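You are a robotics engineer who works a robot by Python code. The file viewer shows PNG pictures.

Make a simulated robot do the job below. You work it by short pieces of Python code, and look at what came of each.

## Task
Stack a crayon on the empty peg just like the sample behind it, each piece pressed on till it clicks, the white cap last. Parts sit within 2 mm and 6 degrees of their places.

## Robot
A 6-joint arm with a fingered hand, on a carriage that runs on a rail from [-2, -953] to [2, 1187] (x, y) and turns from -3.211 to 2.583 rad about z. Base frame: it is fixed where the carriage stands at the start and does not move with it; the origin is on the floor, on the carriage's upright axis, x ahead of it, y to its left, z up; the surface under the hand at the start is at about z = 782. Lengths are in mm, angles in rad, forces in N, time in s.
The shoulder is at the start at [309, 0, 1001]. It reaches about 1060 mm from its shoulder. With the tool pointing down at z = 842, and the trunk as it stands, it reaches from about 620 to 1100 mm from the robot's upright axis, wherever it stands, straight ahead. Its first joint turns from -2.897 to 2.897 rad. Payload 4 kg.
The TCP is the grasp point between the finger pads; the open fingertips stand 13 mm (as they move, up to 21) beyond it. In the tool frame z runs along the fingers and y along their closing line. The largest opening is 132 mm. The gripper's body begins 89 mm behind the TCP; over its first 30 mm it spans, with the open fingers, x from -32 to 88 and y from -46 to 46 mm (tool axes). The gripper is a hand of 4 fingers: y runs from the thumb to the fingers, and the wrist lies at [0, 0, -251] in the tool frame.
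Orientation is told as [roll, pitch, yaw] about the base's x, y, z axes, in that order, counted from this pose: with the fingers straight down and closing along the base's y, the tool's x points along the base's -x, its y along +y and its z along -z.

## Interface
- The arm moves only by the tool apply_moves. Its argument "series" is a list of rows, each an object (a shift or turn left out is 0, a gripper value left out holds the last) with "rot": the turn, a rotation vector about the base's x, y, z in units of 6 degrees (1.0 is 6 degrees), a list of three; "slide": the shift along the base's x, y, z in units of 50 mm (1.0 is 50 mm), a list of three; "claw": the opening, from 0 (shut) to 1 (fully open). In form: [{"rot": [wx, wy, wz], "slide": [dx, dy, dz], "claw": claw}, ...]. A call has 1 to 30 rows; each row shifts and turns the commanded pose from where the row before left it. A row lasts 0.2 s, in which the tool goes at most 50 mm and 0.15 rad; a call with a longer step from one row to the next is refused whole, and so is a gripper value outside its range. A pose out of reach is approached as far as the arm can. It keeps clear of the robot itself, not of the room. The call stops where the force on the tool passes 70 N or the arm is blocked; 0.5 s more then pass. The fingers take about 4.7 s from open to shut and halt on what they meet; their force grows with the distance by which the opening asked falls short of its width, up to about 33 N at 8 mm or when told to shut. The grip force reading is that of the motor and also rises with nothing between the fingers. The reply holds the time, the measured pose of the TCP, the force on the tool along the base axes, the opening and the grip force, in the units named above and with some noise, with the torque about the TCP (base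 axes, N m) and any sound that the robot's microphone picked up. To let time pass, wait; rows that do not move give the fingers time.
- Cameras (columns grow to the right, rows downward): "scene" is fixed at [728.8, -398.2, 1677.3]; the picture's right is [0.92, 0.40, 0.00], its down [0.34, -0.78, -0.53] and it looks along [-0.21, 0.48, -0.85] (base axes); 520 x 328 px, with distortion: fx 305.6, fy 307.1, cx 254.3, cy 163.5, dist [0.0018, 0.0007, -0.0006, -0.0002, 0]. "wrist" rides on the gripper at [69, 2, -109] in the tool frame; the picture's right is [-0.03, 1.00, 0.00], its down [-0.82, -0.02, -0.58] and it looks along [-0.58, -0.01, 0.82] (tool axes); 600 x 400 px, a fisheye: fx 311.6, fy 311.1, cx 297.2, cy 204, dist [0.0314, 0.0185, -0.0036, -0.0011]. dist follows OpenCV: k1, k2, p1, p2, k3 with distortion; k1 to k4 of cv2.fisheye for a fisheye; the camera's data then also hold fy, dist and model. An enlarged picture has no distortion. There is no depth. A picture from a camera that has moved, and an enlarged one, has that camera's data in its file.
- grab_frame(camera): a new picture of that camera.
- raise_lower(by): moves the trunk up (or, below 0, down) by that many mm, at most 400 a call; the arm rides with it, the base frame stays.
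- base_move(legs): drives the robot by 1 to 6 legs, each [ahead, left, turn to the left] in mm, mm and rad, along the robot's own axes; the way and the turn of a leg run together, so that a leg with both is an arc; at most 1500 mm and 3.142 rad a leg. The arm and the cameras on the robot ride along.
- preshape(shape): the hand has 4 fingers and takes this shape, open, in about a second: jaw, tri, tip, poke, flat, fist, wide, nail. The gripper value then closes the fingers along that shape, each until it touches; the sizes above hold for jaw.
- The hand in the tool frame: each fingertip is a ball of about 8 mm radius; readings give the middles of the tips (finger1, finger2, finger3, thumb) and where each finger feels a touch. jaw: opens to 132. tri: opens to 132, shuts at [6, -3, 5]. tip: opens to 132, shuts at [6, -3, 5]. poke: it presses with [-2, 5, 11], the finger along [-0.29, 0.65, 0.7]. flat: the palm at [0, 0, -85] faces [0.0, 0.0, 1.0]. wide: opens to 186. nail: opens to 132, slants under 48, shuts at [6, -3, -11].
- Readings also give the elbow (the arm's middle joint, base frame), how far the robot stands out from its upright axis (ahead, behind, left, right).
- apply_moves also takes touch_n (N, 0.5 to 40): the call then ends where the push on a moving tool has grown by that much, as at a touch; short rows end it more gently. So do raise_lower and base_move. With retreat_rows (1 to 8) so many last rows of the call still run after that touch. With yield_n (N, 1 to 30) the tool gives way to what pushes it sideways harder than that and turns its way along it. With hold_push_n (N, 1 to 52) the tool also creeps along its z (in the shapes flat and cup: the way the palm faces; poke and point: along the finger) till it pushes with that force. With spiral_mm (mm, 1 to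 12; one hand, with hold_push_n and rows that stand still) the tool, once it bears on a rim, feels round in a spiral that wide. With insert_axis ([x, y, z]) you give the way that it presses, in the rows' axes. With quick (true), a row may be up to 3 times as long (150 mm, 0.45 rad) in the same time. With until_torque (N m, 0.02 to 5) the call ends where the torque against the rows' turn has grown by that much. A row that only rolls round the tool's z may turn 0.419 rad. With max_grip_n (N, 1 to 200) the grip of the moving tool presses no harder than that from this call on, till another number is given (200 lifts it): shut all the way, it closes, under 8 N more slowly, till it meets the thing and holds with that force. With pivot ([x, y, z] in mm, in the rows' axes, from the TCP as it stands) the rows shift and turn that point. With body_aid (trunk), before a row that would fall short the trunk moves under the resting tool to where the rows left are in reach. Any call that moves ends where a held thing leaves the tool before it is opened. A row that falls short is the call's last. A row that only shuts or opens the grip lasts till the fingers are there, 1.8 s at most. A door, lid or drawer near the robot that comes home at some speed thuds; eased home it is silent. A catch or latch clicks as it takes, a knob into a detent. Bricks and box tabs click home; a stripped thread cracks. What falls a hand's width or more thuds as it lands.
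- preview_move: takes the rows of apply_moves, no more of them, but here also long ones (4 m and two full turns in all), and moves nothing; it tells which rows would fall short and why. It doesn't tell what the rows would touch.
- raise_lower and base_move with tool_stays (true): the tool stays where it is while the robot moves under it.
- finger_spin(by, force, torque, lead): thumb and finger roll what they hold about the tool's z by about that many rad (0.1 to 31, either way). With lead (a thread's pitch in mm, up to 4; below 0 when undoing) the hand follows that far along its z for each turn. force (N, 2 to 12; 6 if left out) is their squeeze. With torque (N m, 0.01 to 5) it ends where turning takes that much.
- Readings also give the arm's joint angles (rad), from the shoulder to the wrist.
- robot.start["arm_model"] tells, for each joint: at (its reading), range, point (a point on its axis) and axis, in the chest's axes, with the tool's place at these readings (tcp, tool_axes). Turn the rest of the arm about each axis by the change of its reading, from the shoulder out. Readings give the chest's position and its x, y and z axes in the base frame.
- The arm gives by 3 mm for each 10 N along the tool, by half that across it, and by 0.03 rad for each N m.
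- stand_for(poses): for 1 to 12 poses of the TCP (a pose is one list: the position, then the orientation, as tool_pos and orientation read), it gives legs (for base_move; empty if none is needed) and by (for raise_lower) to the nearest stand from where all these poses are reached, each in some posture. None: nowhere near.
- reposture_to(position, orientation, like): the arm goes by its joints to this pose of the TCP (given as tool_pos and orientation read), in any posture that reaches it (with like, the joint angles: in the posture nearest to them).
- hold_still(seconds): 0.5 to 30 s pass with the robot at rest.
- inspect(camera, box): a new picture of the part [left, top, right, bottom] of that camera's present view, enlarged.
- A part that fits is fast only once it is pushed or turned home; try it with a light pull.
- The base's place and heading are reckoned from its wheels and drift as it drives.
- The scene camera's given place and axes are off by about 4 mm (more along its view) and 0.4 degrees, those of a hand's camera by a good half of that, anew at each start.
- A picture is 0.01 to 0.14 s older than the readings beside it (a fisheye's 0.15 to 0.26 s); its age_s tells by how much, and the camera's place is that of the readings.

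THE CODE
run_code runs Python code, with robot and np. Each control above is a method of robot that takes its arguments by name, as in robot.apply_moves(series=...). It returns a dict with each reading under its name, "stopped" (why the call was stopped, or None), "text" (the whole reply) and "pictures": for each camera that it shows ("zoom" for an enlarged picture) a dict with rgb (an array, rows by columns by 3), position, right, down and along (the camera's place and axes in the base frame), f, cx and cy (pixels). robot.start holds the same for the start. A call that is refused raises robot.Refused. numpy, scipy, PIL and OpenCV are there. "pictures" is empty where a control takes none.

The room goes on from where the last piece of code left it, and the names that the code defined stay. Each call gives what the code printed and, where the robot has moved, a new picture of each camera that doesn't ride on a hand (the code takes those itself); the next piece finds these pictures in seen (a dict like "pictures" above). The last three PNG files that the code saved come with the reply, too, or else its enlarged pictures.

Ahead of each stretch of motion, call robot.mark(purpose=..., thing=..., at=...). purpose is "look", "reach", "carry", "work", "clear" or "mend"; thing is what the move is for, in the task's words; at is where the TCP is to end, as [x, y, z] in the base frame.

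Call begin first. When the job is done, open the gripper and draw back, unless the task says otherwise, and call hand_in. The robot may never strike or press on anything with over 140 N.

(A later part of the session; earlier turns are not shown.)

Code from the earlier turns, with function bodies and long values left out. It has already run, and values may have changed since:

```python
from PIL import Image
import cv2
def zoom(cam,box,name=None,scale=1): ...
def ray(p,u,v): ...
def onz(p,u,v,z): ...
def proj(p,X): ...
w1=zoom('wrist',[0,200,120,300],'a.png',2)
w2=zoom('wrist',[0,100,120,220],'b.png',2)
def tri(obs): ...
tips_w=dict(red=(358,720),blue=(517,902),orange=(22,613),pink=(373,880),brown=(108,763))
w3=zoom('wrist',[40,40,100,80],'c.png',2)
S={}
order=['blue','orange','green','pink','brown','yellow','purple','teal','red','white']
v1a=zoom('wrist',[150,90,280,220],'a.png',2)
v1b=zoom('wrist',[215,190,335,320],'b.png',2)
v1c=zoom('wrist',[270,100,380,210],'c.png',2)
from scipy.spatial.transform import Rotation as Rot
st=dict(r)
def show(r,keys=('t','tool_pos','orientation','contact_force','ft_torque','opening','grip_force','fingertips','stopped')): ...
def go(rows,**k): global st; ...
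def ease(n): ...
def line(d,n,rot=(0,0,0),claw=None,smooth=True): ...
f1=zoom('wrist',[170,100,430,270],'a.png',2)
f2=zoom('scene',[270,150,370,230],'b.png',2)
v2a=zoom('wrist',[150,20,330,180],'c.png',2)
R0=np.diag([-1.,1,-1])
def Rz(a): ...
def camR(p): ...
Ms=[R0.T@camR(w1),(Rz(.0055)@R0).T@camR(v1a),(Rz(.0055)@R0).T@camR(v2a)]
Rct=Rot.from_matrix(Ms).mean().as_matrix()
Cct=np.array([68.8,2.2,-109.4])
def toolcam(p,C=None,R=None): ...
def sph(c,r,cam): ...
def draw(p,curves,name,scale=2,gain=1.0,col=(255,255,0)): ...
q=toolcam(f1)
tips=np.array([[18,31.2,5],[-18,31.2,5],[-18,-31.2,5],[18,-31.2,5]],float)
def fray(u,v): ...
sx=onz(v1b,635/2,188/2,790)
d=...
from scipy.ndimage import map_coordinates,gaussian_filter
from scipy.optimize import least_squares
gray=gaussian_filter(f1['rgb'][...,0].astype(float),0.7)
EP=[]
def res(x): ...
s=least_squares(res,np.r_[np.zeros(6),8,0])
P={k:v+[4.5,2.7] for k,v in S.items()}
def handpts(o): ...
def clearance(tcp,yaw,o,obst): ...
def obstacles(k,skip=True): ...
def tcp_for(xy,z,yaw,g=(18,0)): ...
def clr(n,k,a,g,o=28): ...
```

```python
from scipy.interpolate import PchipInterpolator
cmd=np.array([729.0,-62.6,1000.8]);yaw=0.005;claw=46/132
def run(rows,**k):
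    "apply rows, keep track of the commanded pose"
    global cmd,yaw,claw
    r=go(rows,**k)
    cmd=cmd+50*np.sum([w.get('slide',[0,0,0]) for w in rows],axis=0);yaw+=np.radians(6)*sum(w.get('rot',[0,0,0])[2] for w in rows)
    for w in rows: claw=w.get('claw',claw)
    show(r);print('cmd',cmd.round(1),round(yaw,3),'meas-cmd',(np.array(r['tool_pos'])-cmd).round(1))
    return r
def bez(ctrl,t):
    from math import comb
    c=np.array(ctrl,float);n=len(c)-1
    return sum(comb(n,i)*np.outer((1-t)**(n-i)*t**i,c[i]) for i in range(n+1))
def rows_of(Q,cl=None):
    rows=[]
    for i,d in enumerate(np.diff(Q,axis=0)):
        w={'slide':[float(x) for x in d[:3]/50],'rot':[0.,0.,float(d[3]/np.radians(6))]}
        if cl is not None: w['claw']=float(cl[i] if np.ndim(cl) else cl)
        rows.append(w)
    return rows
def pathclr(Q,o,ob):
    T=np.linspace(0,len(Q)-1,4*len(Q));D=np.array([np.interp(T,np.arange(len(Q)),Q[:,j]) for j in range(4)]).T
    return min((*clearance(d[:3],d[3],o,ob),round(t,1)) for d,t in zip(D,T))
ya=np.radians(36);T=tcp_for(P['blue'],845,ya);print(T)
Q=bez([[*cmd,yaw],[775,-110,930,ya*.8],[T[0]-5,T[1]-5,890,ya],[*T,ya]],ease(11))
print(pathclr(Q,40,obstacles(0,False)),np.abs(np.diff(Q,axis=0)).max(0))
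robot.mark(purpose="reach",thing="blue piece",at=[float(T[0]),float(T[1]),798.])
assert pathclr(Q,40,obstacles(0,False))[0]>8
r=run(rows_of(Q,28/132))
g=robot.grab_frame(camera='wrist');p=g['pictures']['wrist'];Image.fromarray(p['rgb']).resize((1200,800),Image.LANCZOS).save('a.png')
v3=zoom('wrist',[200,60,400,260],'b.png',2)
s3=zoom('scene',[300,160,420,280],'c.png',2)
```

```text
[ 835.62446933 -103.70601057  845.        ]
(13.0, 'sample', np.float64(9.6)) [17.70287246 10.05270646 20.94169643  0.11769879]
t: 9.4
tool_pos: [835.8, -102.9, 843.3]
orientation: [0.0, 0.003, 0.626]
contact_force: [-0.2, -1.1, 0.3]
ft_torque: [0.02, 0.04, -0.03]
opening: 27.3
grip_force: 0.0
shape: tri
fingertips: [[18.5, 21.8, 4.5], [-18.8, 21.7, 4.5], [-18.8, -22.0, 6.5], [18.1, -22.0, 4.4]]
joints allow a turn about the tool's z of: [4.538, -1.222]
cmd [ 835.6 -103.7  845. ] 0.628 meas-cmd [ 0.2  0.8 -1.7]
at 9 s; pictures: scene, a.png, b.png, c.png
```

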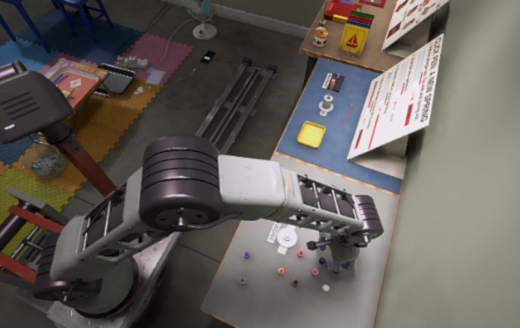

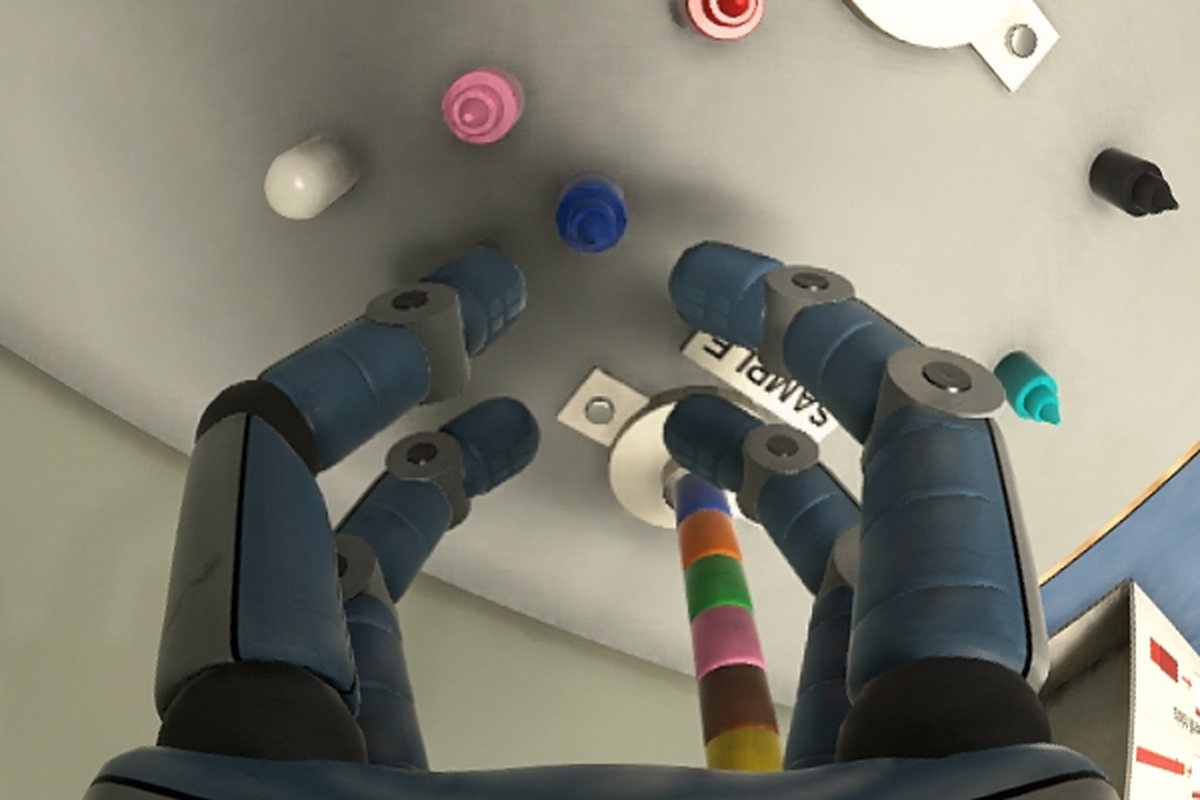

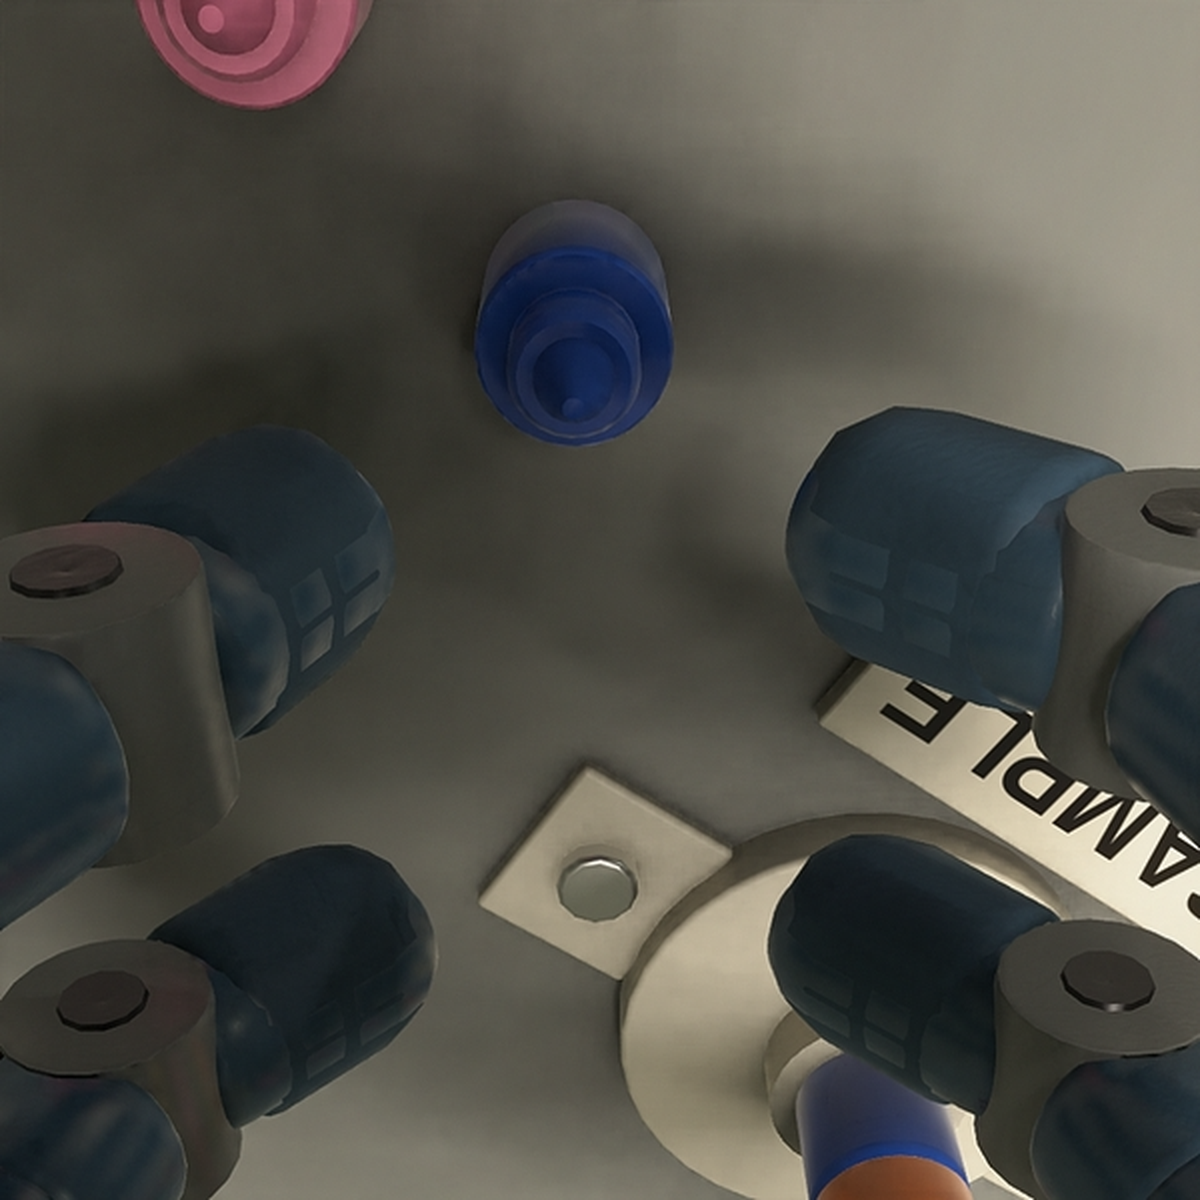

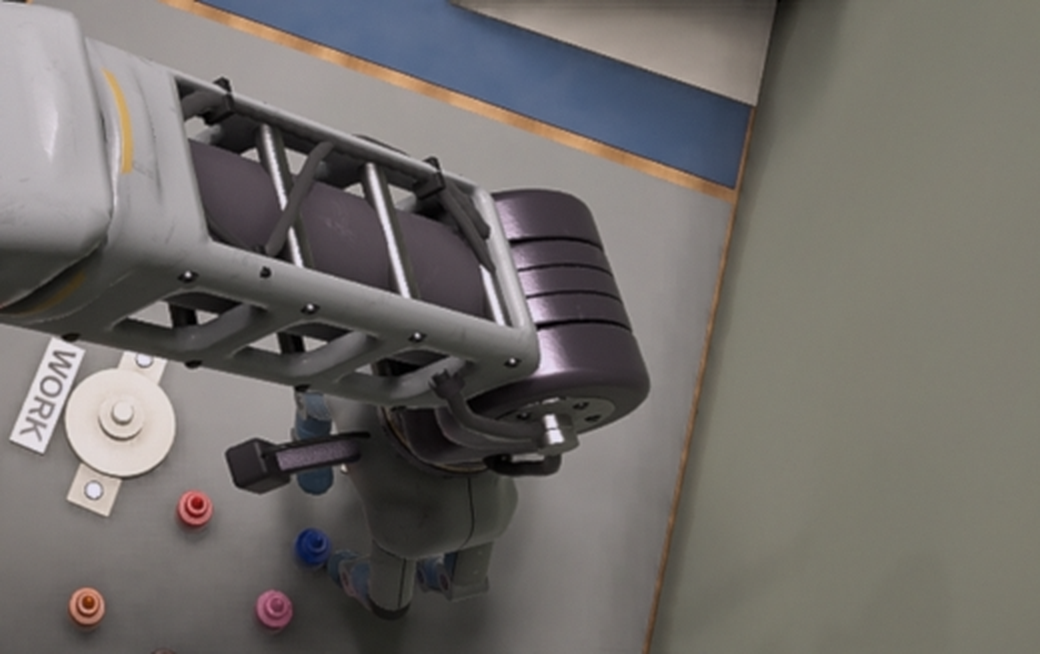

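```python
DIM=dict(R=9.,H=18.,rn=5.5,hn=25.,rc=3.5,ht=33.,rt=0.8)
def radius_at(z,D):
    return np.where(z<0,-1,np.where(z<D['H'],D['R'],np.where(z<D['hn'],D['rn'],np.where(z<D['ht'],D['rc']+(D['rt']-D['rc'])*(z-D['hn'])/(D['ht']-D['hn']),-1))))
def piece_feats(cam_local,D,bottom=True):
    "visible edge samples: (name of radius, z spec, angle, tangent kind)"
    F=[];az=np.arctan2(cam_local[1],cam_local[0]);dist=np.hypot(*cam_local[:2])
    for rk,zk,n in (('R','H',60),('rn','hn',36),('rc','hn',24),('rt','ht',8)):
        for a in np.linspace(0,2*np.pi,n,endpoint=False): F.append((rk,(zk,zk,0),a,0))
    h=np.arccos(min(1,D['R']/dist))
    if bottom:
        for a in np.linspace(-h,h,24): F.append(('R',('0','0',0),az+a,0))
    for sg in (1,-1):
        for t in np.linspace(.1,.9,6): F.append(('R',('0','H',t),az+sg*h,1))
    X,_=feat_pts(F,D);keep=[]
    for f,x in zip(F,X):
        d=cam_local-x;d/=np.linalg.norm(d);Y=x+np.outer(np.arange(1,45,.5),d)
        if not np.any(np.hypot(Y[:,0],Y[:,1])<radius_at(Y[:,2],D)-0.02): keep.append(f)
    return keep
def feat_pts(F,D):
    E=dict(D);E['0']=0.
    r=np.array([E[f[0]] for f in F]);z=np.array([E[f[1][0]]+(E[f[1][1]]-E[f[1][0]])*f[1][2] for f in F]);a=np.array([f[2] for f in F]);k=np.array([f[3] for f in F])
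    return np.c_[r*np.cos(a),r*np.sin(a),z],np.c_[-np.sin(a)*(1-k),np.cos(a)*(1-k),k]
def prep(p):
    if '_s' not in p: p['_s']=[gaussian_filter(255*(p['rgb'][...,c]/255.)**.7,0.8) for c in range(3)]
    return p['_s']
def edges(p,X,Tn,w):
    uv=proj(p,X);t=proj(p,X+.05*Tn)-uv;t/=np.linalg.norm(t,axis=1)[:,None];n=np.c_[-t[:,1],t[:,0]]
    s=np.arange(-w-.5,w+.51,.25);G=0;ims=prep(p);prs=[]
    for im in ims:
        pr=0
        for o in (-1.5,0,1.5):
            pts=uv[:,None]+n[:,None]*s[None,:,None]+t[:,None]*o;pr=pr+map_coordinates(im,[pts[...,1],pts[...,0]],order=1,mode='nearest')/3
        prs.append(np.gradient(gaussian_filter(pr,(0,2)),axis=1)*4)
    prs=np.array(prs);m=prs.mean(0);G=np.sqrt(m**2+3*((prs-m)**2).sum(0))
    k=np.argmax(G*np.exp(-.5*(s/(w*1.0))**2),axis=1);g=G[np.arange(len(k)),k]
    H_,W_=p['rgb'].shape[:2];ok=(g>2)&(uv[:,0]>2)&(uv[:,0]<W_-2)&(uv[:,1]>2)&(uv[:,1]<H_-2)
    return uv+n*s[k][:,None],n,np.minimum(g/8,1)*ok
def occluded(X,cam,sp):
    o=np.zeros(len(X),bool);d=X-cam;L=np.linalg.norm(d,axis=1);d=d/L[:,None]
    for c in sp:
        v=c[:3]-cam;t=d@v;o|=(np.linalg.norm(v-d*t[:,None],axis=1)<c[3])&(t<L+3)
    return o
def fit_piece(p,pos,tilt=(0,0),free='xyz',dims=(),D=None,Rb=np.eye(3),occ=(),ws=(14,9,6,4,3,2),bottom=True,prior=None):
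    D=dict(DIM if D is None else D);x=np.r_[pos,tilt,[D[k] for k in dims]].astype(float)
    idx=[i for i,c in enumerate('xyzab') if c in free]+list(range(5,5+len(dims)))
    def model(x,F):
        E=dict(D);E.update(zip(dims,x[5:]));X,Tn=feat_pts(F,E);R=Rot.from_rotvec([x[3],x[4],0]).as_matrix()@Rb
        return X@R.T+x[:3],Tn@R.T
    for w in ws:
        R=Rot.from_rotvec([x[3],x[4],0]).as_matrix()@Rb;E=dict(D);E.update(zip(dims,x[5:]))
        F=piece_feats(R.T@(p['position']-x[:3]),E,bottom);X,Tn=model(x,F);e,n,wt=edges(p,X,Tn,w)
        if len(occ): wt=wt*~occluded(X,p['position'],occ)
        def res(y):
            z=x.copy();z[idx]=y;out=((proj(p,model(z,F)[0])-e)*n).sum(1)*wt
            return out if prior is None else np.r_[out,prior(z)]
        s=least_squares(res,x[idx],loss='cauchy' if w<7 else 'soft_l1',f_scale=max(.5,w/5),x_scale=[[1,1,1,.02,.02,*[1]*len(dims)][i] for i in idx]);x[idx]=s.x
    return x,model(x,F)[0][wt>0],float(np.median(np.abs(s.fun[:len(wt)][wt>0])))
x,X,e=fit_piece(w3,onz(w3,497/2,663/2,816)-[0,0,33],free='xy',dims=('R','H','rn','hn','rc','ht','rt'),ws=(6,4,3,2,2));print(x.round(2),e)
draw(w3,[X],'a.png')
for z,(u,v) in ((v1c,(542,1111)),(v1c,(573,767)),(v1a,(524,933)),(v1a,(206,504)),(w2,(22,613)),(w2,(373,880))):
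    x,X,e=fit_piece(z,onz(z,u/2,v/2,816)-[0,0,33],free='xy',dims=('R','H','rn','hn','rc','ht'),ws=(3,2,2,1.5));print(x.round(2),e)
x,X,e=fit_piece(v3,onz(v3,572/2,407/2,816)-[0,0,33],ws=(6,4,3,2));print(x.round(2),e,v3['position'])
draw(v3,[X],'b.png',gain=1.5)
```

```text
[583.99  61.2  783.     0.     0.     9.    17.09   5.06  24.77   3.62
  32.25   0.9 ] 0.12319451510654739
[838.25  41.83 783.     0.     0.     9.07  16.25   5.07  24.41   3.6
  31.87] 0.04901541677617957
[778.13  44.72 783.     0.     0.     8.97  16.81   5.03  24.75   3.66
  32.29] 0.027423985744979867
[ 812.21 -151.13  783.      0.      0.      8.96   17.01    5.12   24.65
    3.65   32.16] 0.017736551078096713
[ 724.82 -187.74  783.      0.      0.      9.     16.55    5.51   23.84
    3.4    32.13] 0.06500090777783574
[ 726.22 -188.82  783.      0.      0.      8.88   16.93    5.48   24.17
    3.03   32.27] 0.1992436914307045
[ 813.84 -152.42  783.      0.      0.      8.84   17.32    5.19   24.73
    3.49   32.34] 0.06734748813474356
[ 820.28 -114.72  782.52    0.      0.  ] 0.2853057941044058 [ 779.2 -142.   953.5]
at 9 s; pictures: a.png, b.png
```

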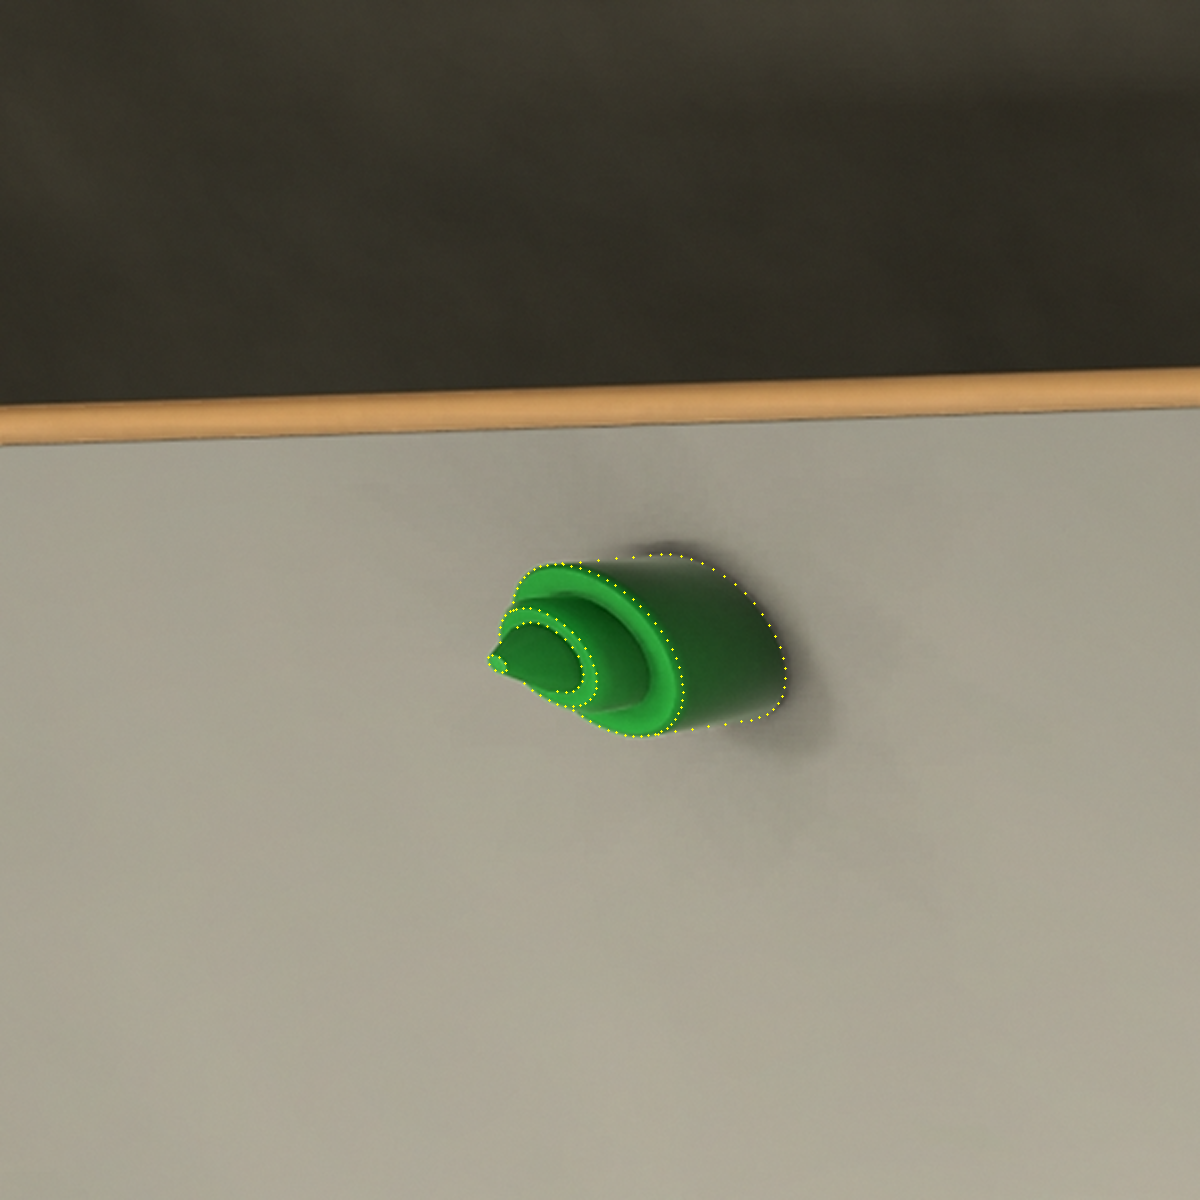

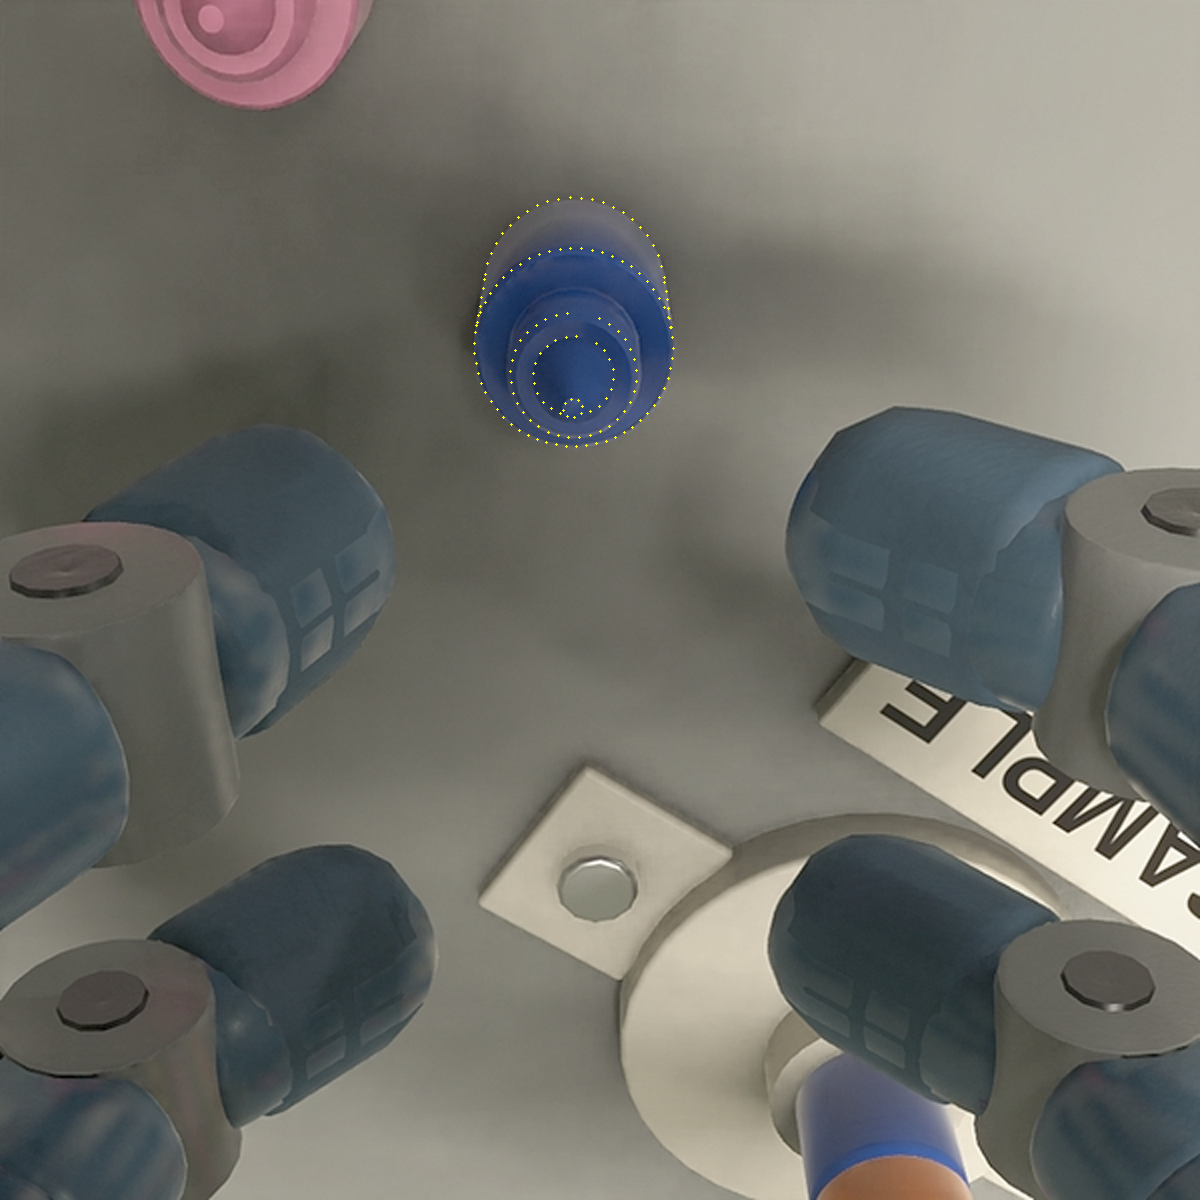

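```python
Kf=np.array([[311.6,0,297.2],[0,311.1,204],[0,0,1]]);Df=np.array([0.0314,0.0185,-0.0036,-0.0011])
def undist(p,f=620,W=1100,Hh=500,cy=400):
    K=np.array([[f,0,W/2],[0,f,cy],[0,0,1.]]);m1,m2=cv2.fisheye.initUndistortRectifyMap(Kf,Df,np.eye(3),K,(W,Hh),cv2.CV_32FC1)
    q={k:p[k] for k in('position','right','down','along')};q.update(rgb=cv2.remap(p['rgb'],m1,m2,cv2.INTER_CUBIC),f=f,cx=W/2,cy=cy);return q
u0=undist(robot.start['pictures']['wrist'])
def tips_at(y): return np.array([[18,y,5],[-18,y,5],[-18,-y,5],[18,-y,5]],float)
views=[(u0,73.9),(f1,31.15),(v3,21.8)]
C0=Cct+[0,-1.25,0];EP=[]
for j,(pp,yy) in enumerate(views):
    qq=toolcam(pp,C0);gray=gaussian_filter(pp['rgb'].astype(float).mean(2),0.7)
    for i,t in enumerate(tips_at(yy)):
        if j==0 and i==2: continue
        cs=proj(qq,sph(t,8,C0));c=cs[:-1].mean(0)
        for pt in cs:
            a=np.degrees(np.arctan2(-(pt-c)[1],-(pt-c)[0]*np.sign(t[1])))
            if not -15<a<100: continue
            n=(pt-c)/np.linalg.norm(pt-c);s=np.arange(-9,9,.25);pts=pt+np.outer(s,n);pr=map_coordinates(gray,[pts[:,1],pts[:,0]],order=1)
            gr=np.gradient(gaussian_filter(pr,2));k=np.argmax(gr)
            if gr[k]>.8: EP.append((j,i,*pts[k]))
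def res(x):
    out=[];R=Rot.from_rotvec(x[3:6]).as_matrix()@Rct
    for j,i,u,v in EP:
        o,d=ray(toolcam(views[j][0],Cct+x[:3],R),u,v);t=tips_at(views[j][1]+x[7+j])[i];out.append((np.linalg.norm(np.cross(t-o,d))-x[6])/.5)
    return np.r_[out,x[:3]/2,x[3:6]/.003,x[7:]/.2,(x[6]-8)/.5]
s=least_squares(res,np.r_[np.zeros(6),8,0,0,0],loss='soft_l1');print(s.x.round(4),np.std(s.fun[:-10])*.5)
Cf=Cct+s.x[:3];Rf=Rot.from_rotvec(s.x[3:6]).as_matrix()@Rct
t_=np.linspace(0,2*np.pi,60)
def mid(t,r): return t+r*np.c_[0*t_,np.cos(t_),np.sin(t_)]
draw(toolcam(u0,Cf,Rf),[sph(t,s.x[6],Cf) for t in tips_at(73.9)],'a.png',scale=1,gain=1.6)
draw(toolcam(v3,Cf,Rf),[sph(t,s.x[6],Cf) for t in tips_at(21.8)]+[mid(t,s.x[6]) for t in tips_at(21.8)],'b.png',gain=2)
```

```text
[-7.3240e-01 -1.2638e+00  3.1608e+00 -5.0000e-04  3.0000e-04  3.7000e-03
  8.6804e+00 -3.1700e-01  4.9510e-01  8.5600e-01] 0.1984546904103531
at 9 s; pictures: a.png, b.png
```

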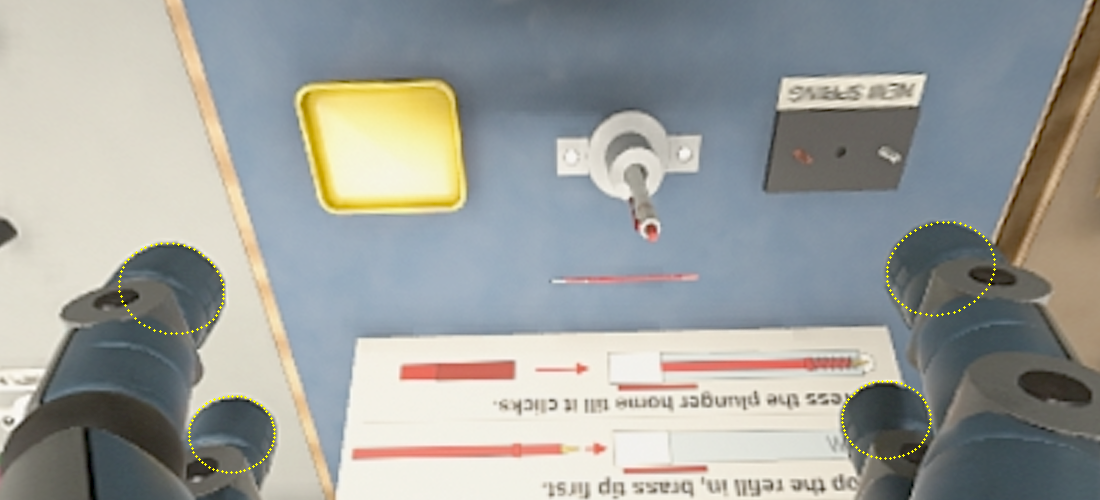

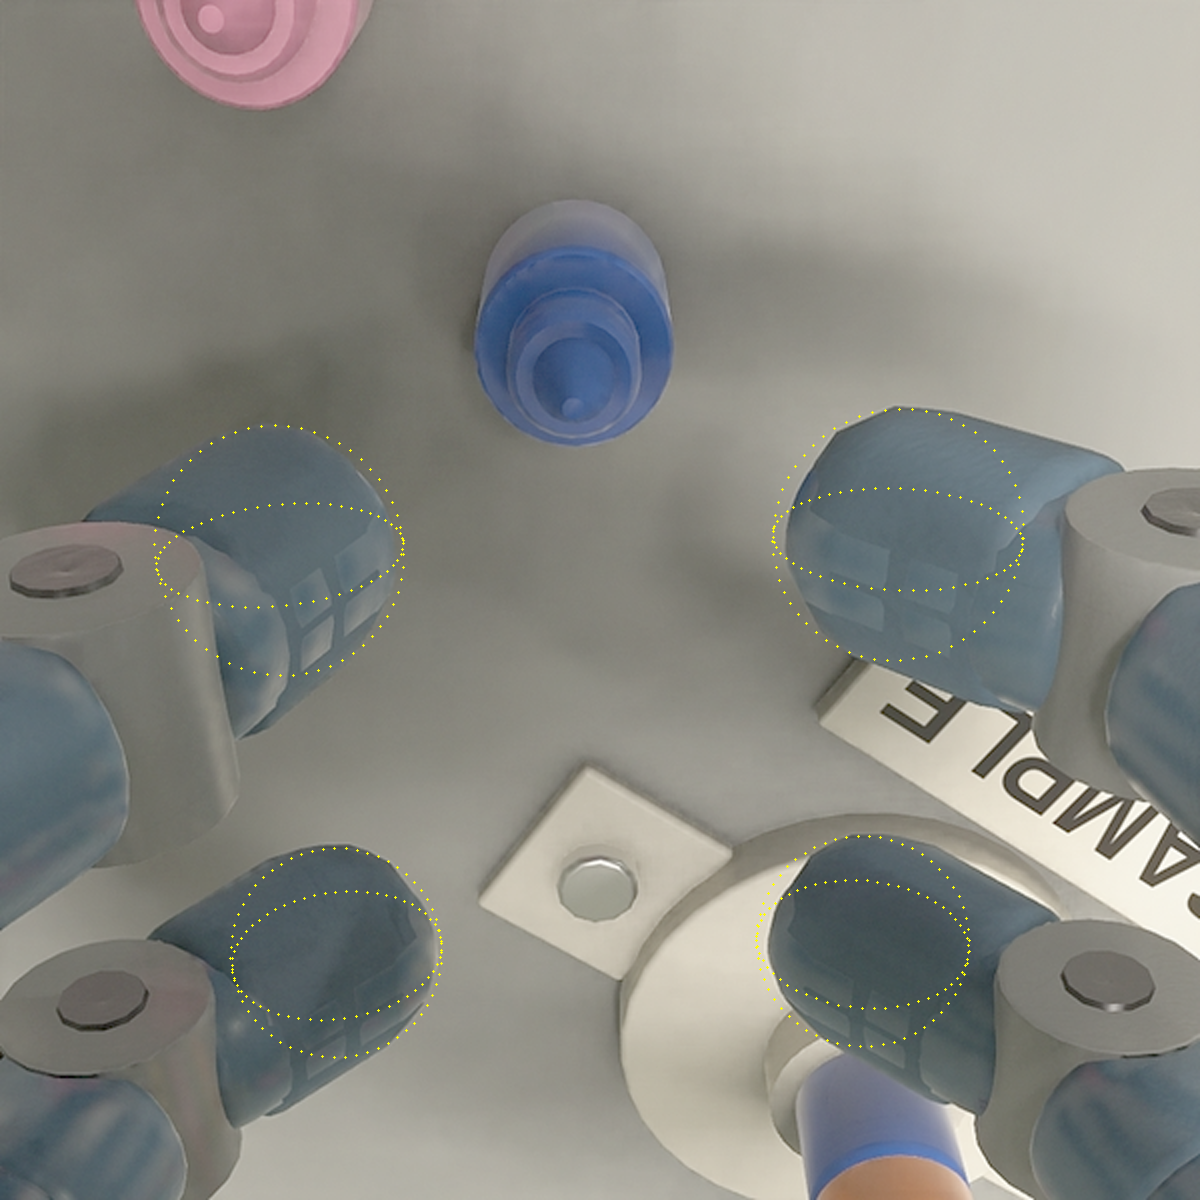

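```python
Cf=np.array([68.07,0.94,-108.0])
DIM=dict(R=9.,H=17.3,rn=5.5,hn=24.5,rc=3.6,ht=32.5,rt=0.9)
def relcam(p):
    "camera with the fitted mount; base axes, origin at the TCP"
    Rt=camR(p)@Rct.T;Rt=Rot.from_matrix(Rt).as_matrix();q=dict(p);q['right'],q['down'],q['along']=(Rt@Rf).T;q['position']=Rt@Cf;q['Rt']=Rt;q['tcp']=p['position']-Rt@Cct
    return q
def fish(Xt):
    c=(np.array(Xt,float)-Cf)@Rf
    return cv2.fisheye.distortPoints(np.array([[c[:2]/c[2]]]),Kf,Df)[0,0]
def lookat(Xrel,half=50,name=None):
    u,v=fish((Rz(yaw)@R0).T@np.array(Xrel,float));u=np.clip(u,half,600-half);v=np.clip(v,half,400-half)
    return relcam(zoom('wrist',[int(u-half),int(v-half),int(u+half),int(v+half)],name))
def fingers(q,r=None):
    out=[]
    for t in np.array((r or st)['fingertips']):
        sg=np.sign(t[1])
        for k in (0,.35,.7,1): out.append(np.r_[q['Rt']@(np.array([18*np.sign(t[0]),t[1]+sg*.8,3.3])+k*np.array([0,sg*13,-20])),9.4])
    return out
q=lookat([-15,-12,-45]);x,X,e=fit_piece(q,np.array([41.1,27.3,-171])+q['position']);print(x.round(2),e,q['Rt'].T@x[:3],q['tcp'])
d=x[:3]-q['Rt']@np.array([18,0,15.5]);print(d)
assert np.hypot(*d[:2])<3 and -50<d[2]<-45
Q=bez([[0,0,0,0],[d[0],d[1],-10,0],[d[0],d[1],-25,0],[*d,0]],ease(6))
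r=run(rows_of(Q))
q=lookat(q['Rt']@[18,0,0],60);x,X,e=fit_piece(q,q['Rt']@[18,0,15.5],occ=fingers(q));print(x.round(2),e,q['Rt'].T@x[:3],q['tcp'])
draw(q,[X],'a.png',gain=1.8)
g=robot.grab_frame(camera='wrist');p=g['pictures']['wrist'];Image.fromarray(p['rgb']).save('b.png')
```

```text
[-14.48 -11.72 -61.5    0.     0.  ] 0.2662386607474444 [18.3602079  -1.05633322 61.57167471] [ 835.90633113 -103.74812984  843.82855231]
[  0.16691084  -1.15768245 -46.07034526]
t: 11.0
tool_pos: [835.9, -104.9, 799.0]
orientation: [0.0, 0.003, 0.626]
contact_force: [-1.0, -0.4, 0.2]
ft_torque: [0.0, 0.0, -0.02]
opening: 27.3
grip_force: 0.1
shape: tri
fingertips: [[18.5, 21.8, 4.5], [-18.8, 21.7, 4.5], [-18.8, -22.0, 6.5], [18.1, -22.0, 4.4]]
joints allow a turn about the tool's z of: [4.712, -1.222]
cmd [ 835.8 -104.9  798.9] 0.628 meas-cmd [ 0.1 -0.   0.1]
[-15.07  -9.16 -18.87   0.     0.  ] 0.35420908421408626 [17.49482057  1.35815428 18.94384789] [ 836.01149445 -104.04070328  799.79897689]
at 11 s; pictures: scene, a.png, b.png
```

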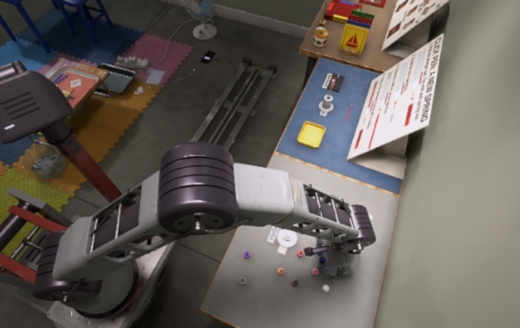

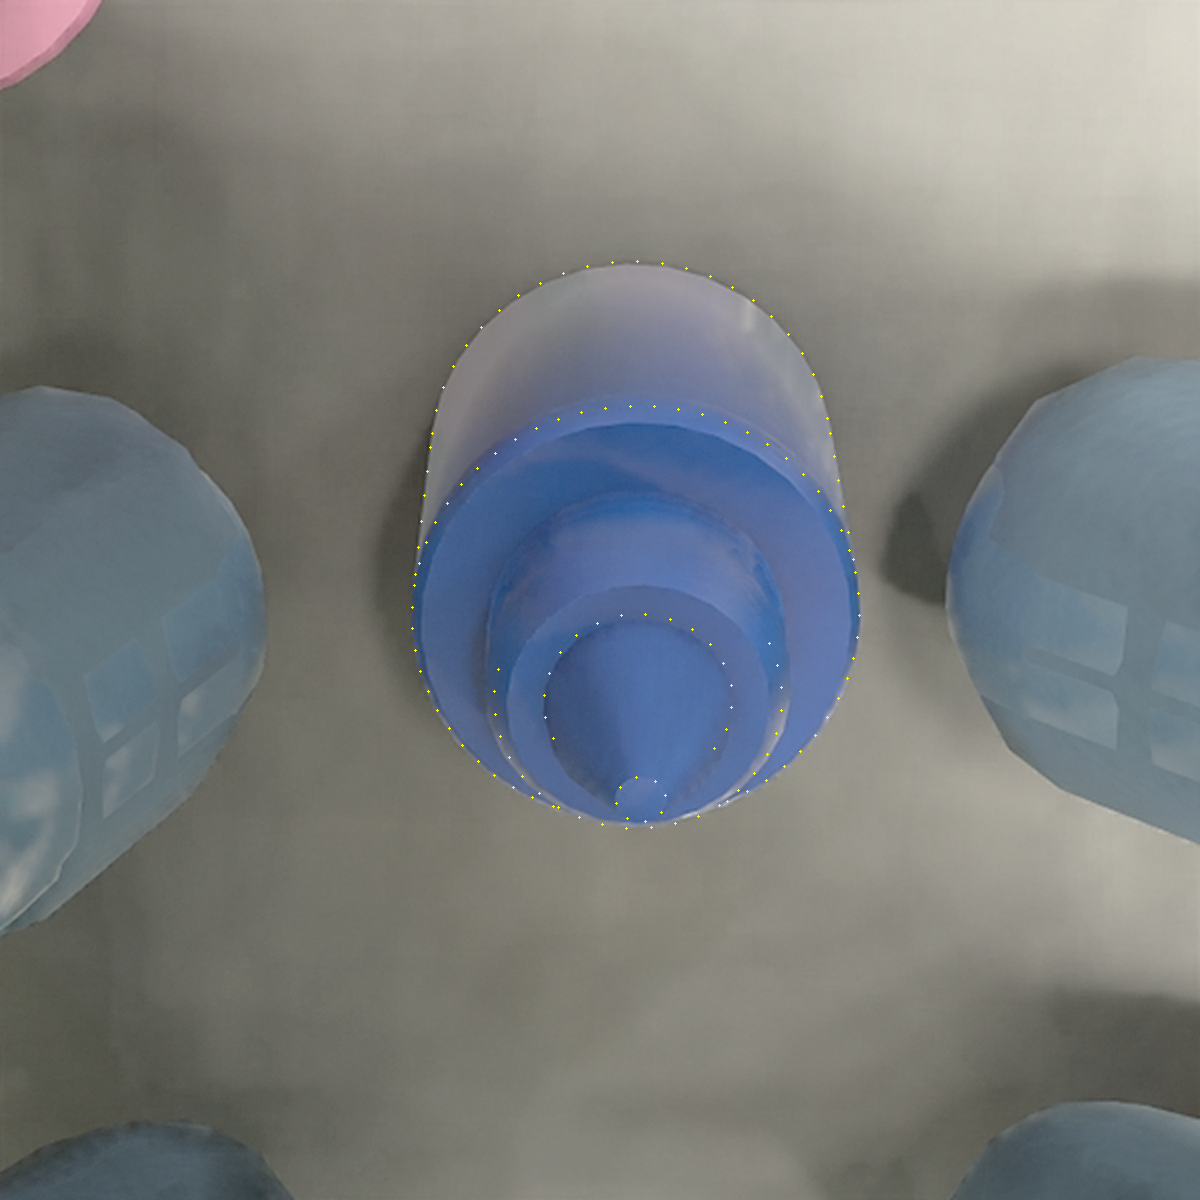

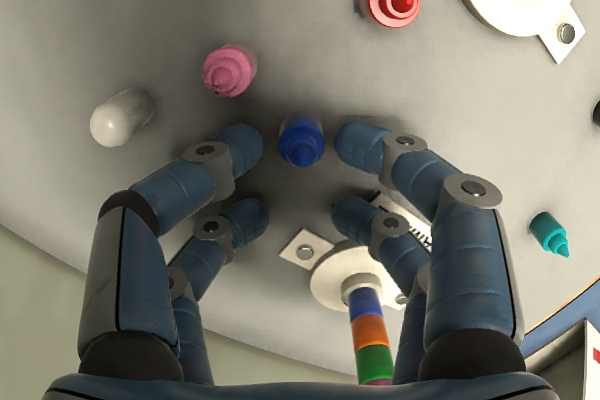

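```python
def piece_feats(cam_local,D,bottom=True):
    F=[];az=np.arctan2(cam_local[1],cam_local[0]);dist=np.hypot(*cam_local[:2]);h=np.arccos(min(1,D['R']/dist))
    for rk,zk,n in (('rc','hn',24),('rt','ht',10)):
        for a in np.linspace(0,2*np.pi,n,endpoint=False): F.append((rk,(zk,zk,0),a,0))
    for a in np.linspace(-2,2,24): F.append(('rn',('hn','hn',0),az+a,0))
    for a in np.linspace(h,2*np.pi-h,40): F.append(('R',('H','H',0),az+a,0))
    for a in np.linspace(-1.1,1.1,16): F.append(('R2',('H2','H2',0),az+a,0))
    if bottom:
        for a in np.linspace(-h,h,24): F.append(('R',('B','B',0),az+a,0))
    for sg in (1,-1):
        for t in np.linspace(.1,.9,8): F.append(('R',('0','H',t),az+sg*h,1))
    X,_=feat_pts(F,D);keep=[]
    for f,x in zip(F,X):
        d=cam_local-x;d/=np.linalg.norm(d);Y=x+np.outer(np.arange(1,45,.5),d)
        if not np.any(np.hypot(Y[:,0],Y[:,1])<radius_at(Y[:,2],dict(D,rn=5.8))-0.02): keep.append(f)
    return keep
DIM=dict(R=9.,H=17.4,R2=8.5,H2=18.,B=0.3,rn=5.05,hn=25.,rc=3.6,ht=32.7,rt=0.9)
x,X,e=fit_piece(q,x[:3],occ=fingers(q),dims=('H','R2','B','rn','hn','rc','ht','rt'),ws=(4,3,2,2));print(x.round(2),e,q['Rt'].T@x[:3]);draw(q,[X],'a.png',gain=1.8)
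qb0=q
robot.mark(purpose="reach",thing="blue piece",at=[835.,-104.,797.])
d=q['Rt']@np.array([-0.2,1.1,2.3])
r=run(line(d,2,claw=23/132)+[{'claw':12.5/132}]*3)
q=lookat(q['Rt']@[18,0,0],60);x,X,e=fit_piece(q,q['Rt']@[18,0,16],occ=fingers(q),free='xyzab');print(x.round(3),e,q['Rt'].T@x[:3],q['tcp'])
draw(q,[X],'b.png',gain=1.8)
g=robot.grab_frame(camera='wrist');p=g['pictures']['wrist'];Image.fromarray(p['rgb']).save('c.png')
```

```text
[-15.15  -9.22 -18.46   0.     0.    17.02   8.61   0.36   5.01  24.96
   3.64  32.4    0.95] 0.20746491789769234 [17.60491774  1.35962872 18.53984107]
t: 12.7
tool_pos: [835.0, -105.0, 797.5]
orientation: [0.0, 0.003, 0.626]
contact_force: [0.0, 0.0, -0.8]
mean force: [0.09, 0.08, -0.11]
ft_torque: [0.03, -0.02, 0.0]
opening: 15.7
grip_force: 18.1
shape: tri
fingertips: [[18.4, 13.3, 2.5], [-17.8, 5.0, 0.5], [-18.2, -5.2, 1.4], [17.5, -13.4, 3.3]]
touch: [[17.6, 7.6, 2.9], -, -, [17.6, -8.7, 4.1]]
joints allow a turn about the tool's z of: [4.712, -1.222]
cmd [ 835.3 -103.9  796.6] 0.628 meas-cmd [-0.3 -1.1  0.9]
[-14.366 -10.069 -12.115   0.045  -0.057] 0.2090212587303334 [17.48028671  0.22479004 12.20353616] [ 834.94808474 -104.63681879  795.65081742]
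at 13 s; pictures: scene, a.png, b.png, c.png
```

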